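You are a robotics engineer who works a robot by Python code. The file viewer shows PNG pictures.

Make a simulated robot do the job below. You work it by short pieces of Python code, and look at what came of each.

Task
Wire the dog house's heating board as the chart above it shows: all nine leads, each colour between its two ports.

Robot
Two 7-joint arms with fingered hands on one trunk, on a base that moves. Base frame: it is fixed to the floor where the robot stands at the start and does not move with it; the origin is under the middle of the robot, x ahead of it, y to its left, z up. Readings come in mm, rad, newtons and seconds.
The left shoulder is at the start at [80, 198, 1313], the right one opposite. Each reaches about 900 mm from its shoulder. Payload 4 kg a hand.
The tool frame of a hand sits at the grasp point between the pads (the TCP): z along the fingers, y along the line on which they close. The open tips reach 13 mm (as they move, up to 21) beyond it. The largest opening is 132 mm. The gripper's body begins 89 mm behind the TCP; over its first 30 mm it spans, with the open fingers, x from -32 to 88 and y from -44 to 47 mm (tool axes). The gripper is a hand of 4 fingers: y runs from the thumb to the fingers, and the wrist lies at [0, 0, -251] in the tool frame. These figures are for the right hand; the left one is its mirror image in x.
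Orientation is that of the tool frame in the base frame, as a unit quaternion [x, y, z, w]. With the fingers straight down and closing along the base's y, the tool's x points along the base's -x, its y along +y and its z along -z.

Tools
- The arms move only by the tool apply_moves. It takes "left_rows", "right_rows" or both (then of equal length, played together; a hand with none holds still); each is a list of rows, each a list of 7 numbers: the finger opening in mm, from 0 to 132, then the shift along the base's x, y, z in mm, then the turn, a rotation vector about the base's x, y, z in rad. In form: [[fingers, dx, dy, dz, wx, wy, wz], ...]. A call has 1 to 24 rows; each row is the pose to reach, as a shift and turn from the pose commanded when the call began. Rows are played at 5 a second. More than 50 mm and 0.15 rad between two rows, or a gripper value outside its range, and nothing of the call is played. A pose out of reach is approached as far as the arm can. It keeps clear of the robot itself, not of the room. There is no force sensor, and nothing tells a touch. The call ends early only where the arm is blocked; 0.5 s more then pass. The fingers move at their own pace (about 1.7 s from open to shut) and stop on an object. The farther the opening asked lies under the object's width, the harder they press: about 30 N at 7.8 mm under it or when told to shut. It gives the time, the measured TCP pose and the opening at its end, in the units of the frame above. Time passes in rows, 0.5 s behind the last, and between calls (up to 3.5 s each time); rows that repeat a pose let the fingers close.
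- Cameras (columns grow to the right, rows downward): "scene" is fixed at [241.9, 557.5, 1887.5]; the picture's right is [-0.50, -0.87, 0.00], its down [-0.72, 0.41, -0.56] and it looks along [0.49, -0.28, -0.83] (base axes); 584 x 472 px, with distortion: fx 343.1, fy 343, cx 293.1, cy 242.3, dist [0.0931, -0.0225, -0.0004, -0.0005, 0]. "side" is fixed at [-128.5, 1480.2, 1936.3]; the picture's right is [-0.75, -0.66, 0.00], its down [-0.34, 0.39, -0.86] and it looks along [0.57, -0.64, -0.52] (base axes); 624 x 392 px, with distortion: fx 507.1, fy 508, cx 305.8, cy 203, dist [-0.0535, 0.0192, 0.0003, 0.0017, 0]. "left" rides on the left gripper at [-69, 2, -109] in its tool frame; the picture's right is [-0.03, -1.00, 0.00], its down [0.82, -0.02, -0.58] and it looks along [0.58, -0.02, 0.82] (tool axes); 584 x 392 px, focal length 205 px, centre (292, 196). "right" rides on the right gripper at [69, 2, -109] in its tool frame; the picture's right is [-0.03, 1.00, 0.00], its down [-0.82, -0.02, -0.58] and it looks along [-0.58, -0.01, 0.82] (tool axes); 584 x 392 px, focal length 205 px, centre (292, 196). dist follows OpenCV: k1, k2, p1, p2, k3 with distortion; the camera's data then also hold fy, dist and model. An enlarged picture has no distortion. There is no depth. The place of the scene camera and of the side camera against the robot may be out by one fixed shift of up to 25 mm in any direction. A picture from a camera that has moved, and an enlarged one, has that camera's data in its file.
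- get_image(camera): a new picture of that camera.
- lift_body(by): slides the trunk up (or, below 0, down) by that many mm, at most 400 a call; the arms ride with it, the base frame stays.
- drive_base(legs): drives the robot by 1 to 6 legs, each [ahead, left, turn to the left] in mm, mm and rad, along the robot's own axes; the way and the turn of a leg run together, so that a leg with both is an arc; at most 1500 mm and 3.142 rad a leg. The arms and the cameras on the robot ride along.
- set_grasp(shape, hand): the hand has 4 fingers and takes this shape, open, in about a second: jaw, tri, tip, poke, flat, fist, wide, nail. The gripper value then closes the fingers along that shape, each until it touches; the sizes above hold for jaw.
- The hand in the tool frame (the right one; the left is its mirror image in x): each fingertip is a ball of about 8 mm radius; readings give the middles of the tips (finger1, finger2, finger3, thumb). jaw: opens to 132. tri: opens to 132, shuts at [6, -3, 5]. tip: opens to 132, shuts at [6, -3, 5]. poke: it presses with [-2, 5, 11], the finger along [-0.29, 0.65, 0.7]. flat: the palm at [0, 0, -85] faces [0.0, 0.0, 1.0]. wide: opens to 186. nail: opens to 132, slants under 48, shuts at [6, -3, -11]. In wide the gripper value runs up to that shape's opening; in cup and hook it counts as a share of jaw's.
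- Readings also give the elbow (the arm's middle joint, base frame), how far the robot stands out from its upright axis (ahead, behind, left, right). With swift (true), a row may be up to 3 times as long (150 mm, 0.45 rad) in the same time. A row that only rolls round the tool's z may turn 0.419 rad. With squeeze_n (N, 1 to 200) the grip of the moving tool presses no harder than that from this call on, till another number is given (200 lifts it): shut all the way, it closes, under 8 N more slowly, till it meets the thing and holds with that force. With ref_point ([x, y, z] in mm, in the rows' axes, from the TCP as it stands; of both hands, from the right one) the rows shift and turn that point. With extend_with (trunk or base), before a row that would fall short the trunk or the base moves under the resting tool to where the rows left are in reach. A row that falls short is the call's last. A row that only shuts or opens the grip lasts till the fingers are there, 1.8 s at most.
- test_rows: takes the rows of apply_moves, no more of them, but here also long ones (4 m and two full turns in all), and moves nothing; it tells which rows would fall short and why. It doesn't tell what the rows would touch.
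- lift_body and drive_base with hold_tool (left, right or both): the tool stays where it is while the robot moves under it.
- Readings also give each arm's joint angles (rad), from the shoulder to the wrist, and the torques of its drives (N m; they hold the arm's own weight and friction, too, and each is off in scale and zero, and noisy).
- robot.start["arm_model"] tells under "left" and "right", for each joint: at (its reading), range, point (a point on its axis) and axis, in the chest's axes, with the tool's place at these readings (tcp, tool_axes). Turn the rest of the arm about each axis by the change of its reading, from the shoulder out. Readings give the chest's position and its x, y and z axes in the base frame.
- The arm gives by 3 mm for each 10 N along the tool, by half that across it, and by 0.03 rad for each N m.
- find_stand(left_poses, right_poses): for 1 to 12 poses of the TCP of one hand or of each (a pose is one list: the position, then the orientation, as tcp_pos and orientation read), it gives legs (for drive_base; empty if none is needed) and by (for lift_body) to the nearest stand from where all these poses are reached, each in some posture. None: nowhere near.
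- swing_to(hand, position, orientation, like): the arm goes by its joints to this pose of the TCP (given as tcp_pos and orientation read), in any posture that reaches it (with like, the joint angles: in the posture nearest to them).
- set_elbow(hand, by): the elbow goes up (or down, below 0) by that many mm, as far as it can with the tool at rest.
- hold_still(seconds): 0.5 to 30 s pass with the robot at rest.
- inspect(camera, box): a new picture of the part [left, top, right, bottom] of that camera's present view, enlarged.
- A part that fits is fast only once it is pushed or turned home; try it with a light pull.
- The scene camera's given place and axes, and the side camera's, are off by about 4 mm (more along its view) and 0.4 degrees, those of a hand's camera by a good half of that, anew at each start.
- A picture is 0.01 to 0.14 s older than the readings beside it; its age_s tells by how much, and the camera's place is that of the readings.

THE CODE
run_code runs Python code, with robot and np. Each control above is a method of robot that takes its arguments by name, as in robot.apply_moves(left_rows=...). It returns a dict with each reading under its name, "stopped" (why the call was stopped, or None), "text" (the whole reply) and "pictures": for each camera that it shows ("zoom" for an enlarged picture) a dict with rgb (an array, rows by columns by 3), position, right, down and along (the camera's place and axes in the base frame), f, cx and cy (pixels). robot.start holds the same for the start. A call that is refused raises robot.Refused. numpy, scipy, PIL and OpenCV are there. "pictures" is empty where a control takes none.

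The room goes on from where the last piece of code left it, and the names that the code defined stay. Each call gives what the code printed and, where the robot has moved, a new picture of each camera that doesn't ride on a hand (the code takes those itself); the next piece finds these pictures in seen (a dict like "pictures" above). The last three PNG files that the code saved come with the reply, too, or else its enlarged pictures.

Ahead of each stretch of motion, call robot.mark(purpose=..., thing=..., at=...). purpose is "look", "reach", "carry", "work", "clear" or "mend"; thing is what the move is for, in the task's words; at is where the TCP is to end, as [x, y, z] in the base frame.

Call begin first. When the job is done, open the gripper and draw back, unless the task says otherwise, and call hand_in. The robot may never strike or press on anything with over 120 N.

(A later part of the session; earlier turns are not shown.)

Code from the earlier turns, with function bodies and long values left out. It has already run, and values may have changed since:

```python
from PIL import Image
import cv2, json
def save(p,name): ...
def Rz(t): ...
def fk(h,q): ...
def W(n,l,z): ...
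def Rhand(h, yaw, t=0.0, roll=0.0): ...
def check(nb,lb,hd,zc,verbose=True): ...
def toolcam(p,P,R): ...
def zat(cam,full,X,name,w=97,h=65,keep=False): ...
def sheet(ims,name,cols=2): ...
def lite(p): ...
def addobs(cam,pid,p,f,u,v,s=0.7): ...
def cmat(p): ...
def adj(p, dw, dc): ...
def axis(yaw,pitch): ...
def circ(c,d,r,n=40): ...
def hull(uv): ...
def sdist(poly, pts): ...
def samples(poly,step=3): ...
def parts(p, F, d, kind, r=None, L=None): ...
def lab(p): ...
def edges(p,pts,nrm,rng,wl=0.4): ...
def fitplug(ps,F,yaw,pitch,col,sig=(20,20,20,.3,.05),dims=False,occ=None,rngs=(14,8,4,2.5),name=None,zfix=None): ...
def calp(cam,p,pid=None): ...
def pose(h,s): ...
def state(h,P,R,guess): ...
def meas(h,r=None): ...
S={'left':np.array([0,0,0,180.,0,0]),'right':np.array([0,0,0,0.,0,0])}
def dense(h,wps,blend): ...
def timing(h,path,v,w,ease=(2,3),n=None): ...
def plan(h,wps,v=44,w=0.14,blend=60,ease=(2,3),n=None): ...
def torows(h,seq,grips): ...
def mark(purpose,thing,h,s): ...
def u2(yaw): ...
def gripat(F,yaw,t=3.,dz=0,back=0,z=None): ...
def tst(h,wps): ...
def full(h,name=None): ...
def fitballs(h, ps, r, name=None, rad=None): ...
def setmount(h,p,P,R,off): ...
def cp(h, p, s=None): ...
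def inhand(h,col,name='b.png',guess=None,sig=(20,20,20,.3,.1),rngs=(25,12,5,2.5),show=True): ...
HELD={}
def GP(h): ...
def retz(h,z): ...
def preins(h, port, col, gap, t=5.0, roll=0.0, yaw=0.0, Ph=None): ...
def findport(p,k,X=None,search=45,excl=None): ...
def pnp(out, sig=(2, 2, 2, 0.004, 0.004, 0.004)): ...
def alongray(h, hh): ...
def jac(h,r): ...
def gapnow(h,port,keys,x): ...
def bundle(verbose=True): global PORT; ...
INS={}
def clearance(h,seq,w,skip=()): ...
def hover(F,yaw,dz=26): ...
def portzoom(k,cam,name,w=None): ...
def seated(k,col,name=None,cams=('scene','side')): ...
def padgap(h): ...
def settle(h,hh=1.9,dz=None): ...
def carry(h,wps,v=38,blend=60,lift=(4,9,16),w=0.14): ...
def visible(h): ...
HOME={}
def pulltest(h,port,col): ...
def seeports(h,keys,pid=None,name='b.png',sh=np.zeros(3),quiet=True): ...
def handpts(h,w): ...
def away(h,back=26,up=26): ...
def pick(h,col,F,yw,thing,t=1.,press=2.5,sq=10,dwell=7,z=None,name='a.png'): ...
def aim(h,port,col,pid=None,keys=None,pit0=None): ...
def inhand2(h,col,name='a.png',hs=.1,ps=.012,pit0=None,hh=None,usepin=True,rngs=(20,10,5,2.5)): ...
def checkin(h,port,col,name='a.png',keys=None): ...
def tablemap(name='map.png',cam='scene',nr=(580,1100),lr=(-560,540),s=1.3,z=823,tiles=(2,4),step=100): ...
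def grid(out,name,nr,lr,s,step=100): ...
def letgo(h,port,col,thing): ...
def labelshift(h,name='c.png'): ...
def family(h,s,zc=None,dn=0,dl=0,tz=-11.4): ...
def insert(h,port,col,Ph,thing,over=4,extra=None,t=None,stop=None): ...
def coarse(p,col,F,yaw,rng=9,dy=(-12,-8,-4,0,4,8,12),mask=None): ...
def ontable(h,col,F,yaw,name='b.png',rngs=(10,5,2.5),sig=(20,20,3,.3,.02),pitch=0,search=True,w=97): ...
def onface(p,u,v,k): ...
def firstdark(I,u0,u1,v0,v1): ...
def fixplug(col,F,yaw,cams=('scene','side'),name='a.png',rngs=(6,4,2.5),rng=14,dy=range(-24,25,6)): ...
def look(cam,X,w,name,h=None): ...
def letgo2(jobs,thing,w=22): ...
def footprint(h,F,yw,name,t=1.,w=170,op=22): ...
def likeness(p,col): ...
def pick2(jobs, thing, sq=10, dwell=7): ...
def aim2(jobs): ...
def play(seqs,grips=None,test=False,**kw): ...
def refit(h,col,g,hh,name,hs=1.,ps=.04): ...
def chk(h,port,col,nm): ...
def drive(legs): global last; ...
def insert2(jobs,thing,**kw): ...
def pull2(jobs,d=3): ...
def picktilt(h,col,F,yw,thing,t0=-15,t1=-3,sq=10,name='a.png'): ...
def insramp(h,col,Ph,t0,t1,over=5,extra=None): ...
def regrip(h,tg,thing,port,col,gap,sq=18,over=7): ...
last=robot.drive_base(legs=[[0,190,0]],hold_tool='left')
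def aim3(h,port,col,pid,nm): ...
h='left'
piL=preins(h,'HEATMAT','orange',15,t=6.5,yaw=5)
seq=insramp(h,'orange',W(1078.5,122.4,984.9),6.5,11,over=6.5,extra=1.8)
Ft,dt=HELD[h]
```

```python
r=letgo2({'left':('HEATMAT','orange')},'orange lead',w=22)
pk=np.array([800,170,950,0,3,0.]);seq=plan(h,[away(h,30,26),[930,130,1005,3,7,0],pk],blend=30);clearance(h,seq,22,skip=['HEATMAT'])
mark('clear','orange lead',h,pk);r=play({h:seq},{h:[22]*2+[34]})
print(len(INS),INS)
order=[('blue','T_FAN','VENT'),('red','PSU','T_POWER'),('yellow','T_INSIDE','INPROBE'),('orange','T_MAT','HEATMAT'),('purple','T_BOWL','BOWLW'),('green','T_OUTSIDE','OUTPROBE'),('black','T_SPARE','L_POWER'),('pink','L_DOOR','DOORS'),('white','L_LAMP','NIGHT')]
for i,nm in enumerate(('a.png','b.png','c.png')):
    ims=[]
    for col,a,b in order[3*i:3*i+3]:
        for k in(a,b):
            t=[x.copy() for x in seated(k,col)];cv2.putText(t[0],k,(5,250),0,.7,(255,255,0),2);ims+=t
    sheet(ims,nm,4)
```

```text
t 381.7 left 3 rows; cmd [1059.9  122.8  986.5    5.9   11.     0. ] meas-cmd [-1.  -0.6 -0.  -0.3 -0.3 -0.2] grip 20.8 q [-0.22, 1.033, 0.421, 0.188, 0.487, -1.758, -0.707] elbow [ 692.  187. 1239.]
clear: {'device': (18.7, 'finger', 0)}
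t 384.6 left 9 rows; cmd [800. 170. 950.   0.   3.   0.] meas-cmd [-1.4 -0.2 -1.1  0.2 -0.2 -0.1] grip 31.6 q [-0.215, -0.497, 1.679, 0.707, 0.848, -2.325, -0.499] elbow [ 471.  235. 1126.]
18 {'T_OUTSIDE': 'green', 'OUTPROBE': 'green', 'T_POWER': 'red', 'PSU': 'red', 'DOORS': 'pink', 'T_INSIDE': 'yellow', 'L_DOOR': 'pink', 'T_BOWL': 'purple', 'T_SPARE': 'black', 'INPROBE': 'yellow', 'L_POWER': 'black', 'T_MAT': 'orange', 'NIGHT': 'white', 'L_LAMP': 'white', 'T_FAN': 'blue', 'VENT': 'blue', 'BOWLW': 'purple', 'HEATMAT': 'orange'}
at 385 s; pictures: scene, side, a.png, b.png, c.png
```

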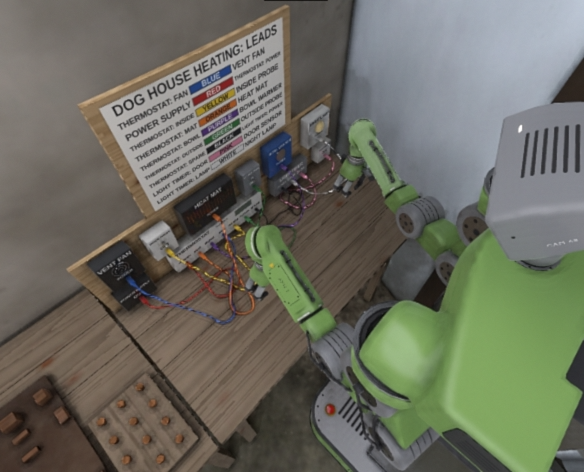

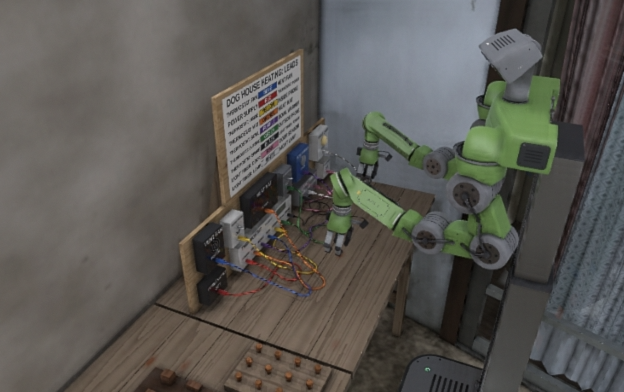

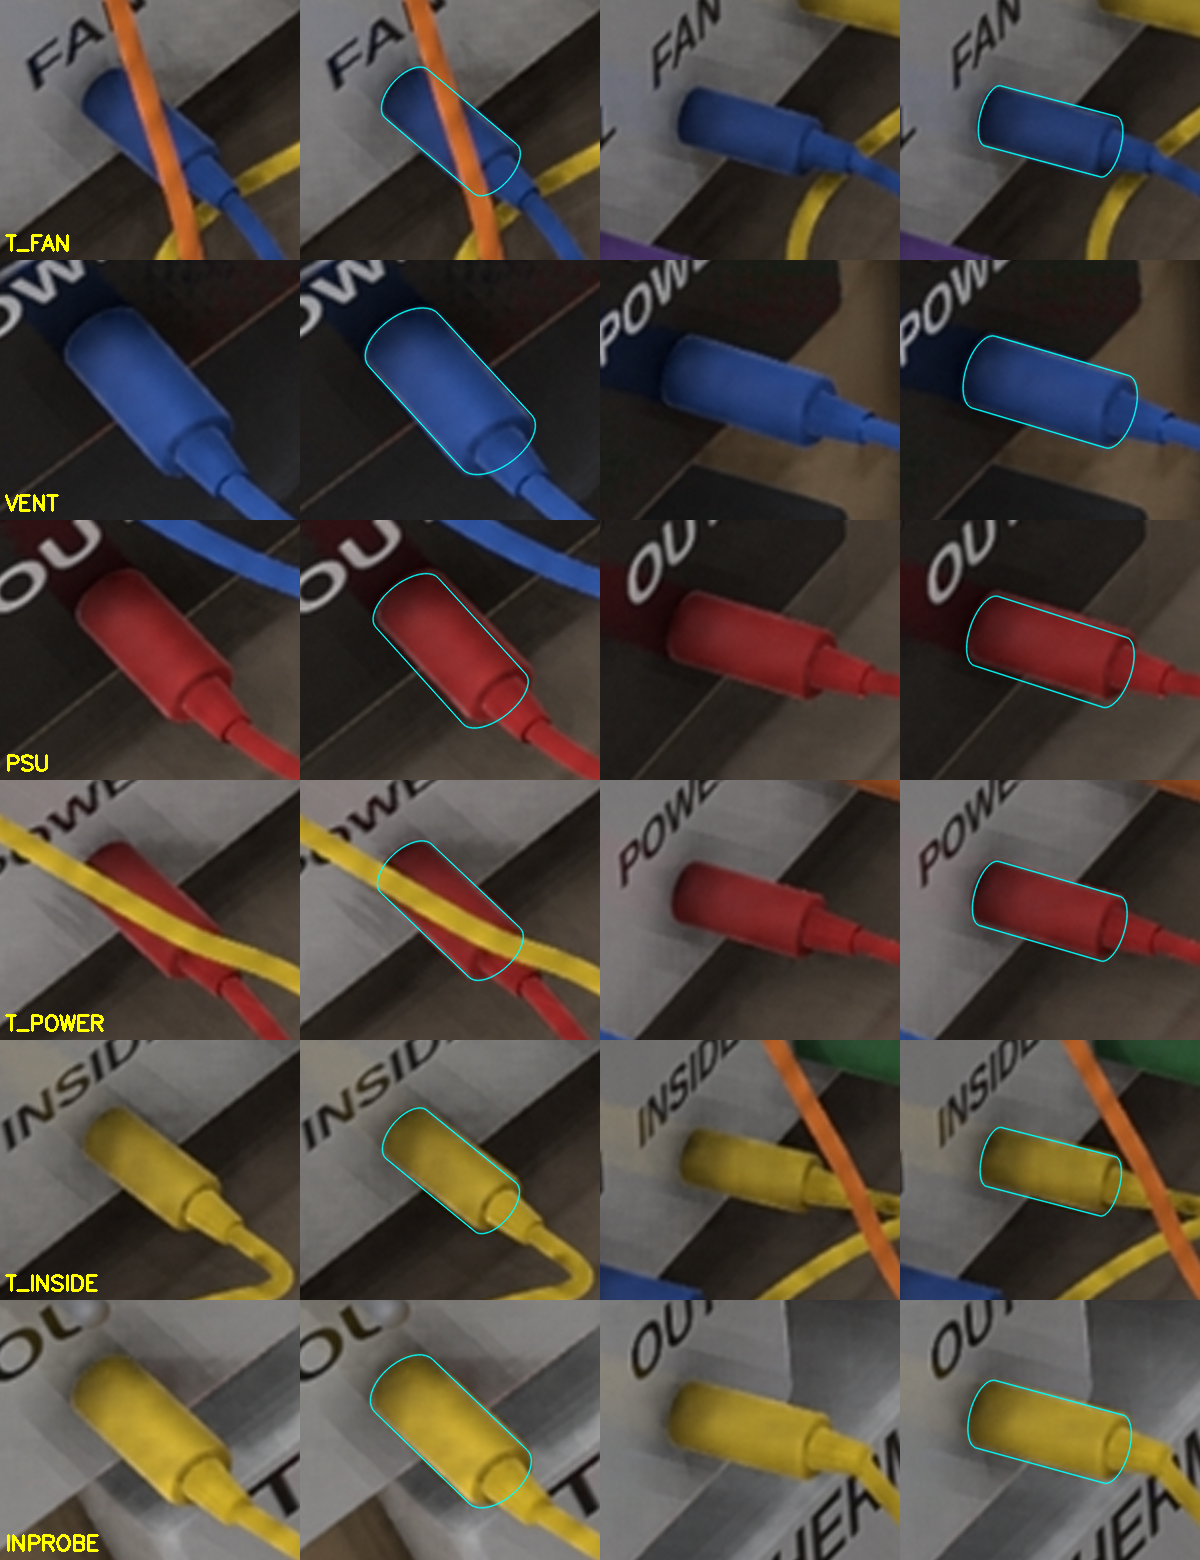

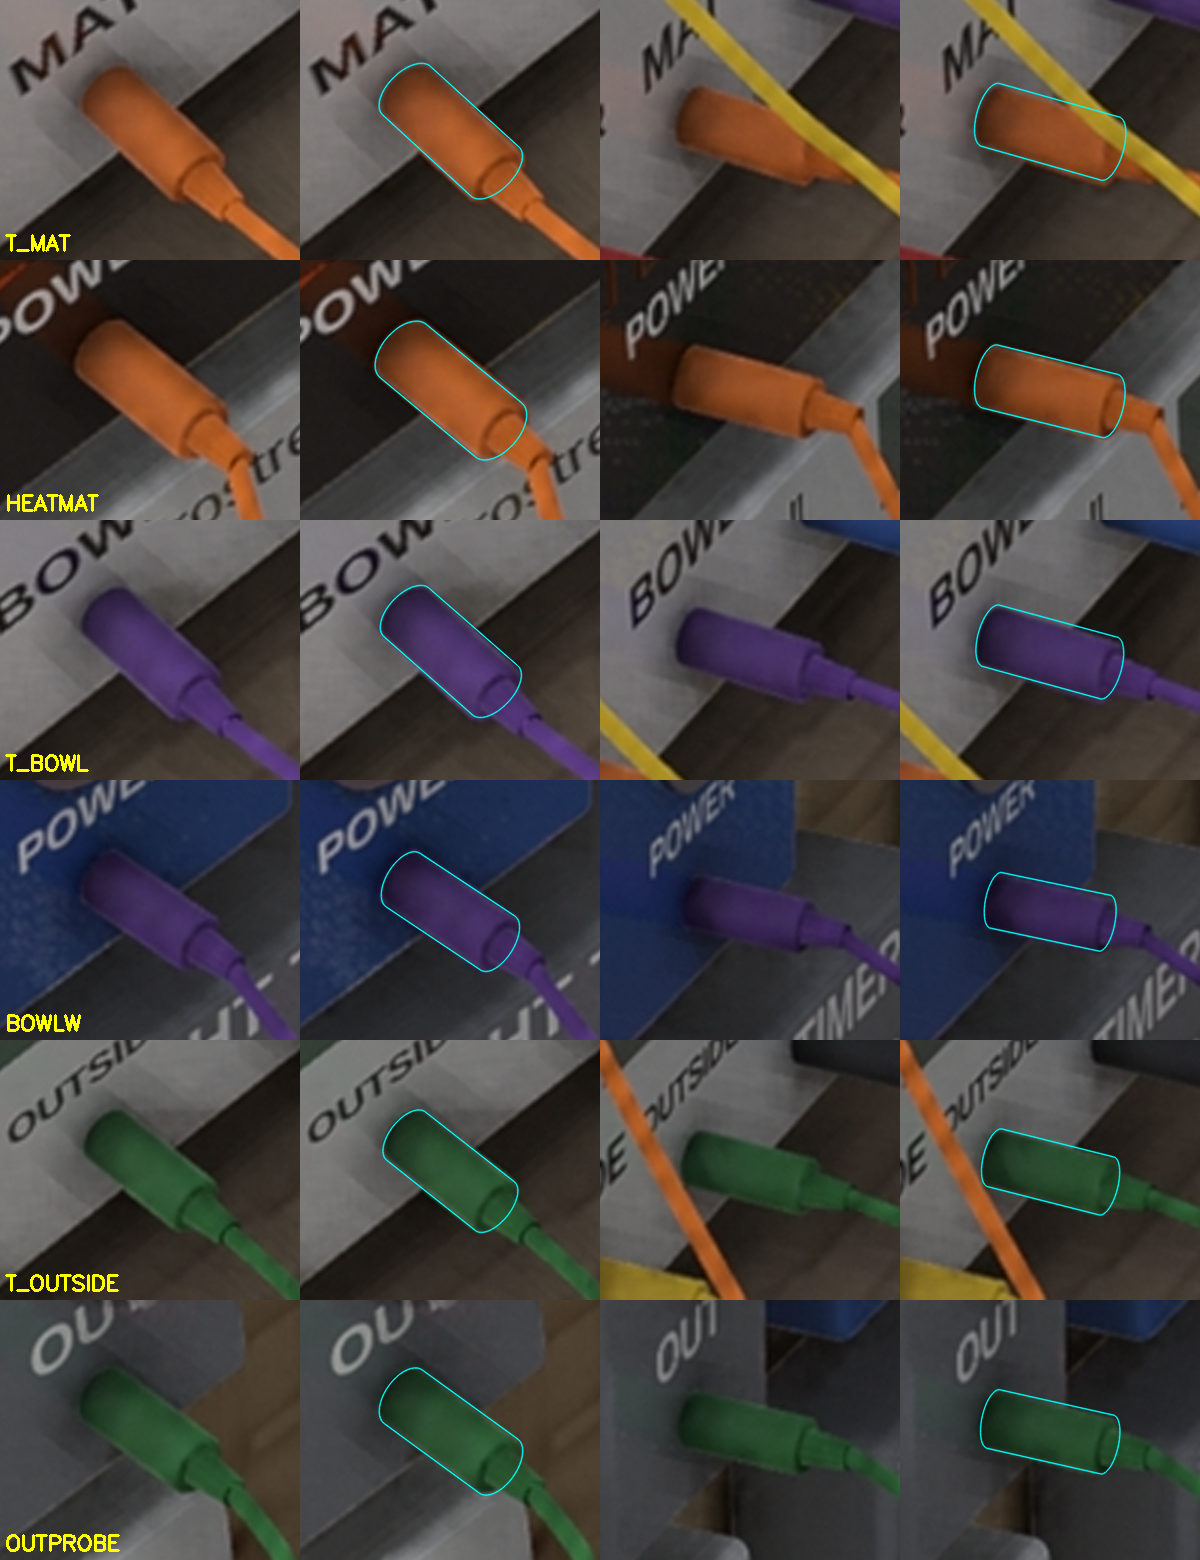

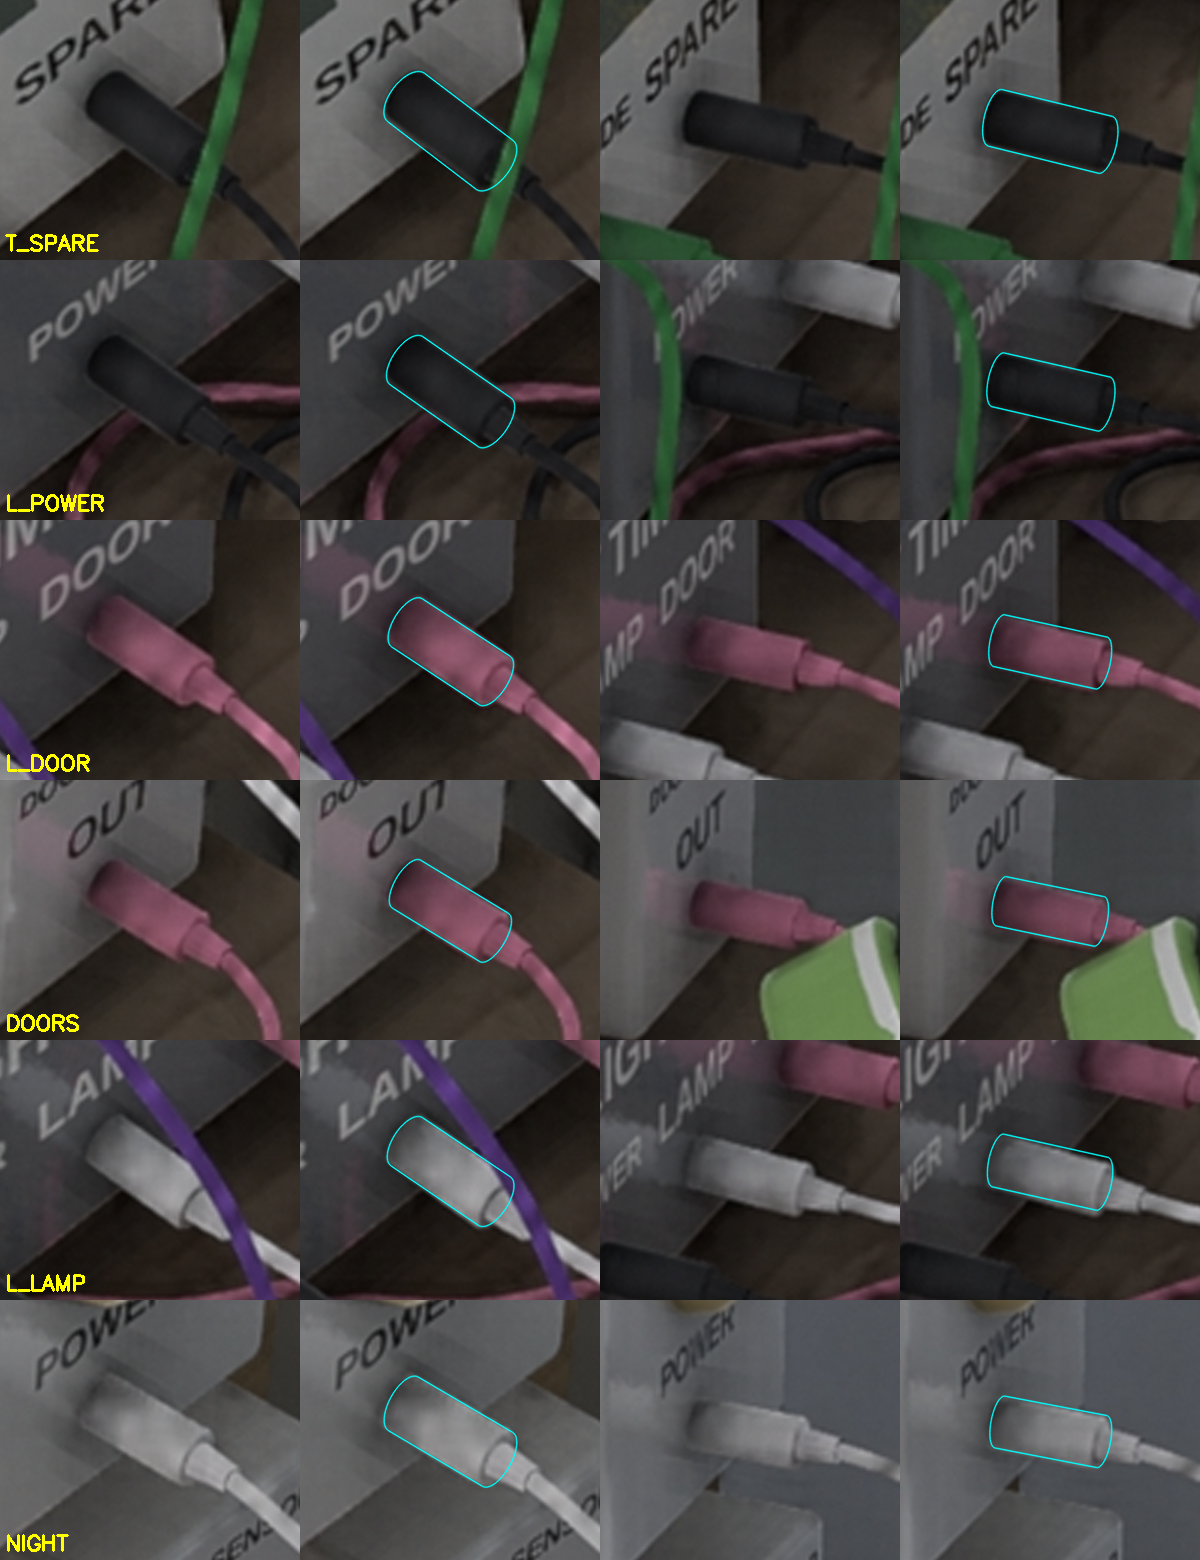

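```python
save(robot.inspect(camera='scene',box=[85,0,305,200])['pictures']['zoom'],'a.png')
save(robot.inspect(camera='scene',box=[85,165,275,335])['pictures']['zoom'],'b.png')
save(robot.inspect(camera='scene',box=[220,95,390,255])['pictures']['zoom'],'c.png')
print({h:(meas(h).round(0),last[h+'_grip_width']) for h in S})
```

```text
{'left': (array([799., 170., 949.,   0.,   3.,  -0.]), 31.6), 'right': (array([ 856., -300.,  961.,    0.,    3.,   -0.]), 21.8)}
at 385 s; pictures: a.png, b.png, c.png
```

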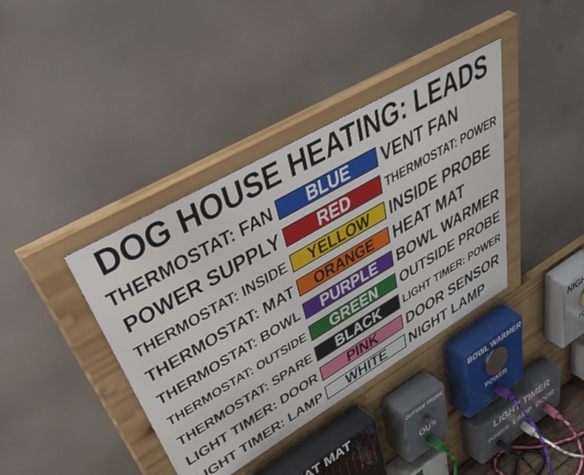

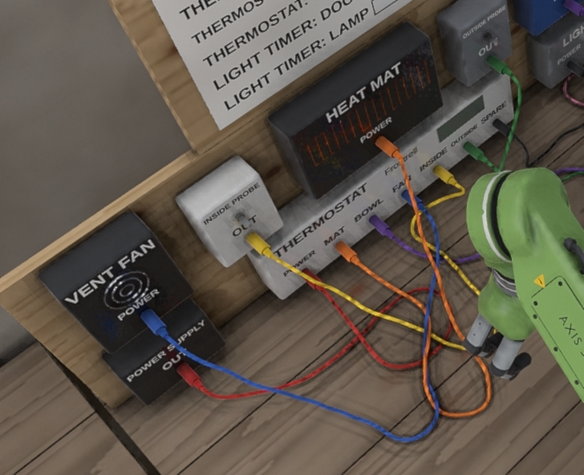

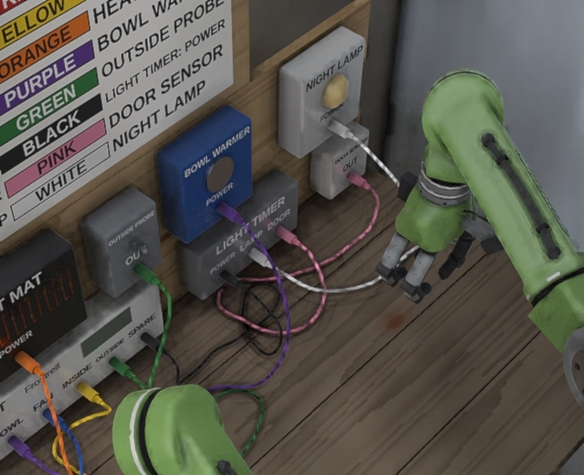

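Request:
hand_in()

```text
Handed in.
```

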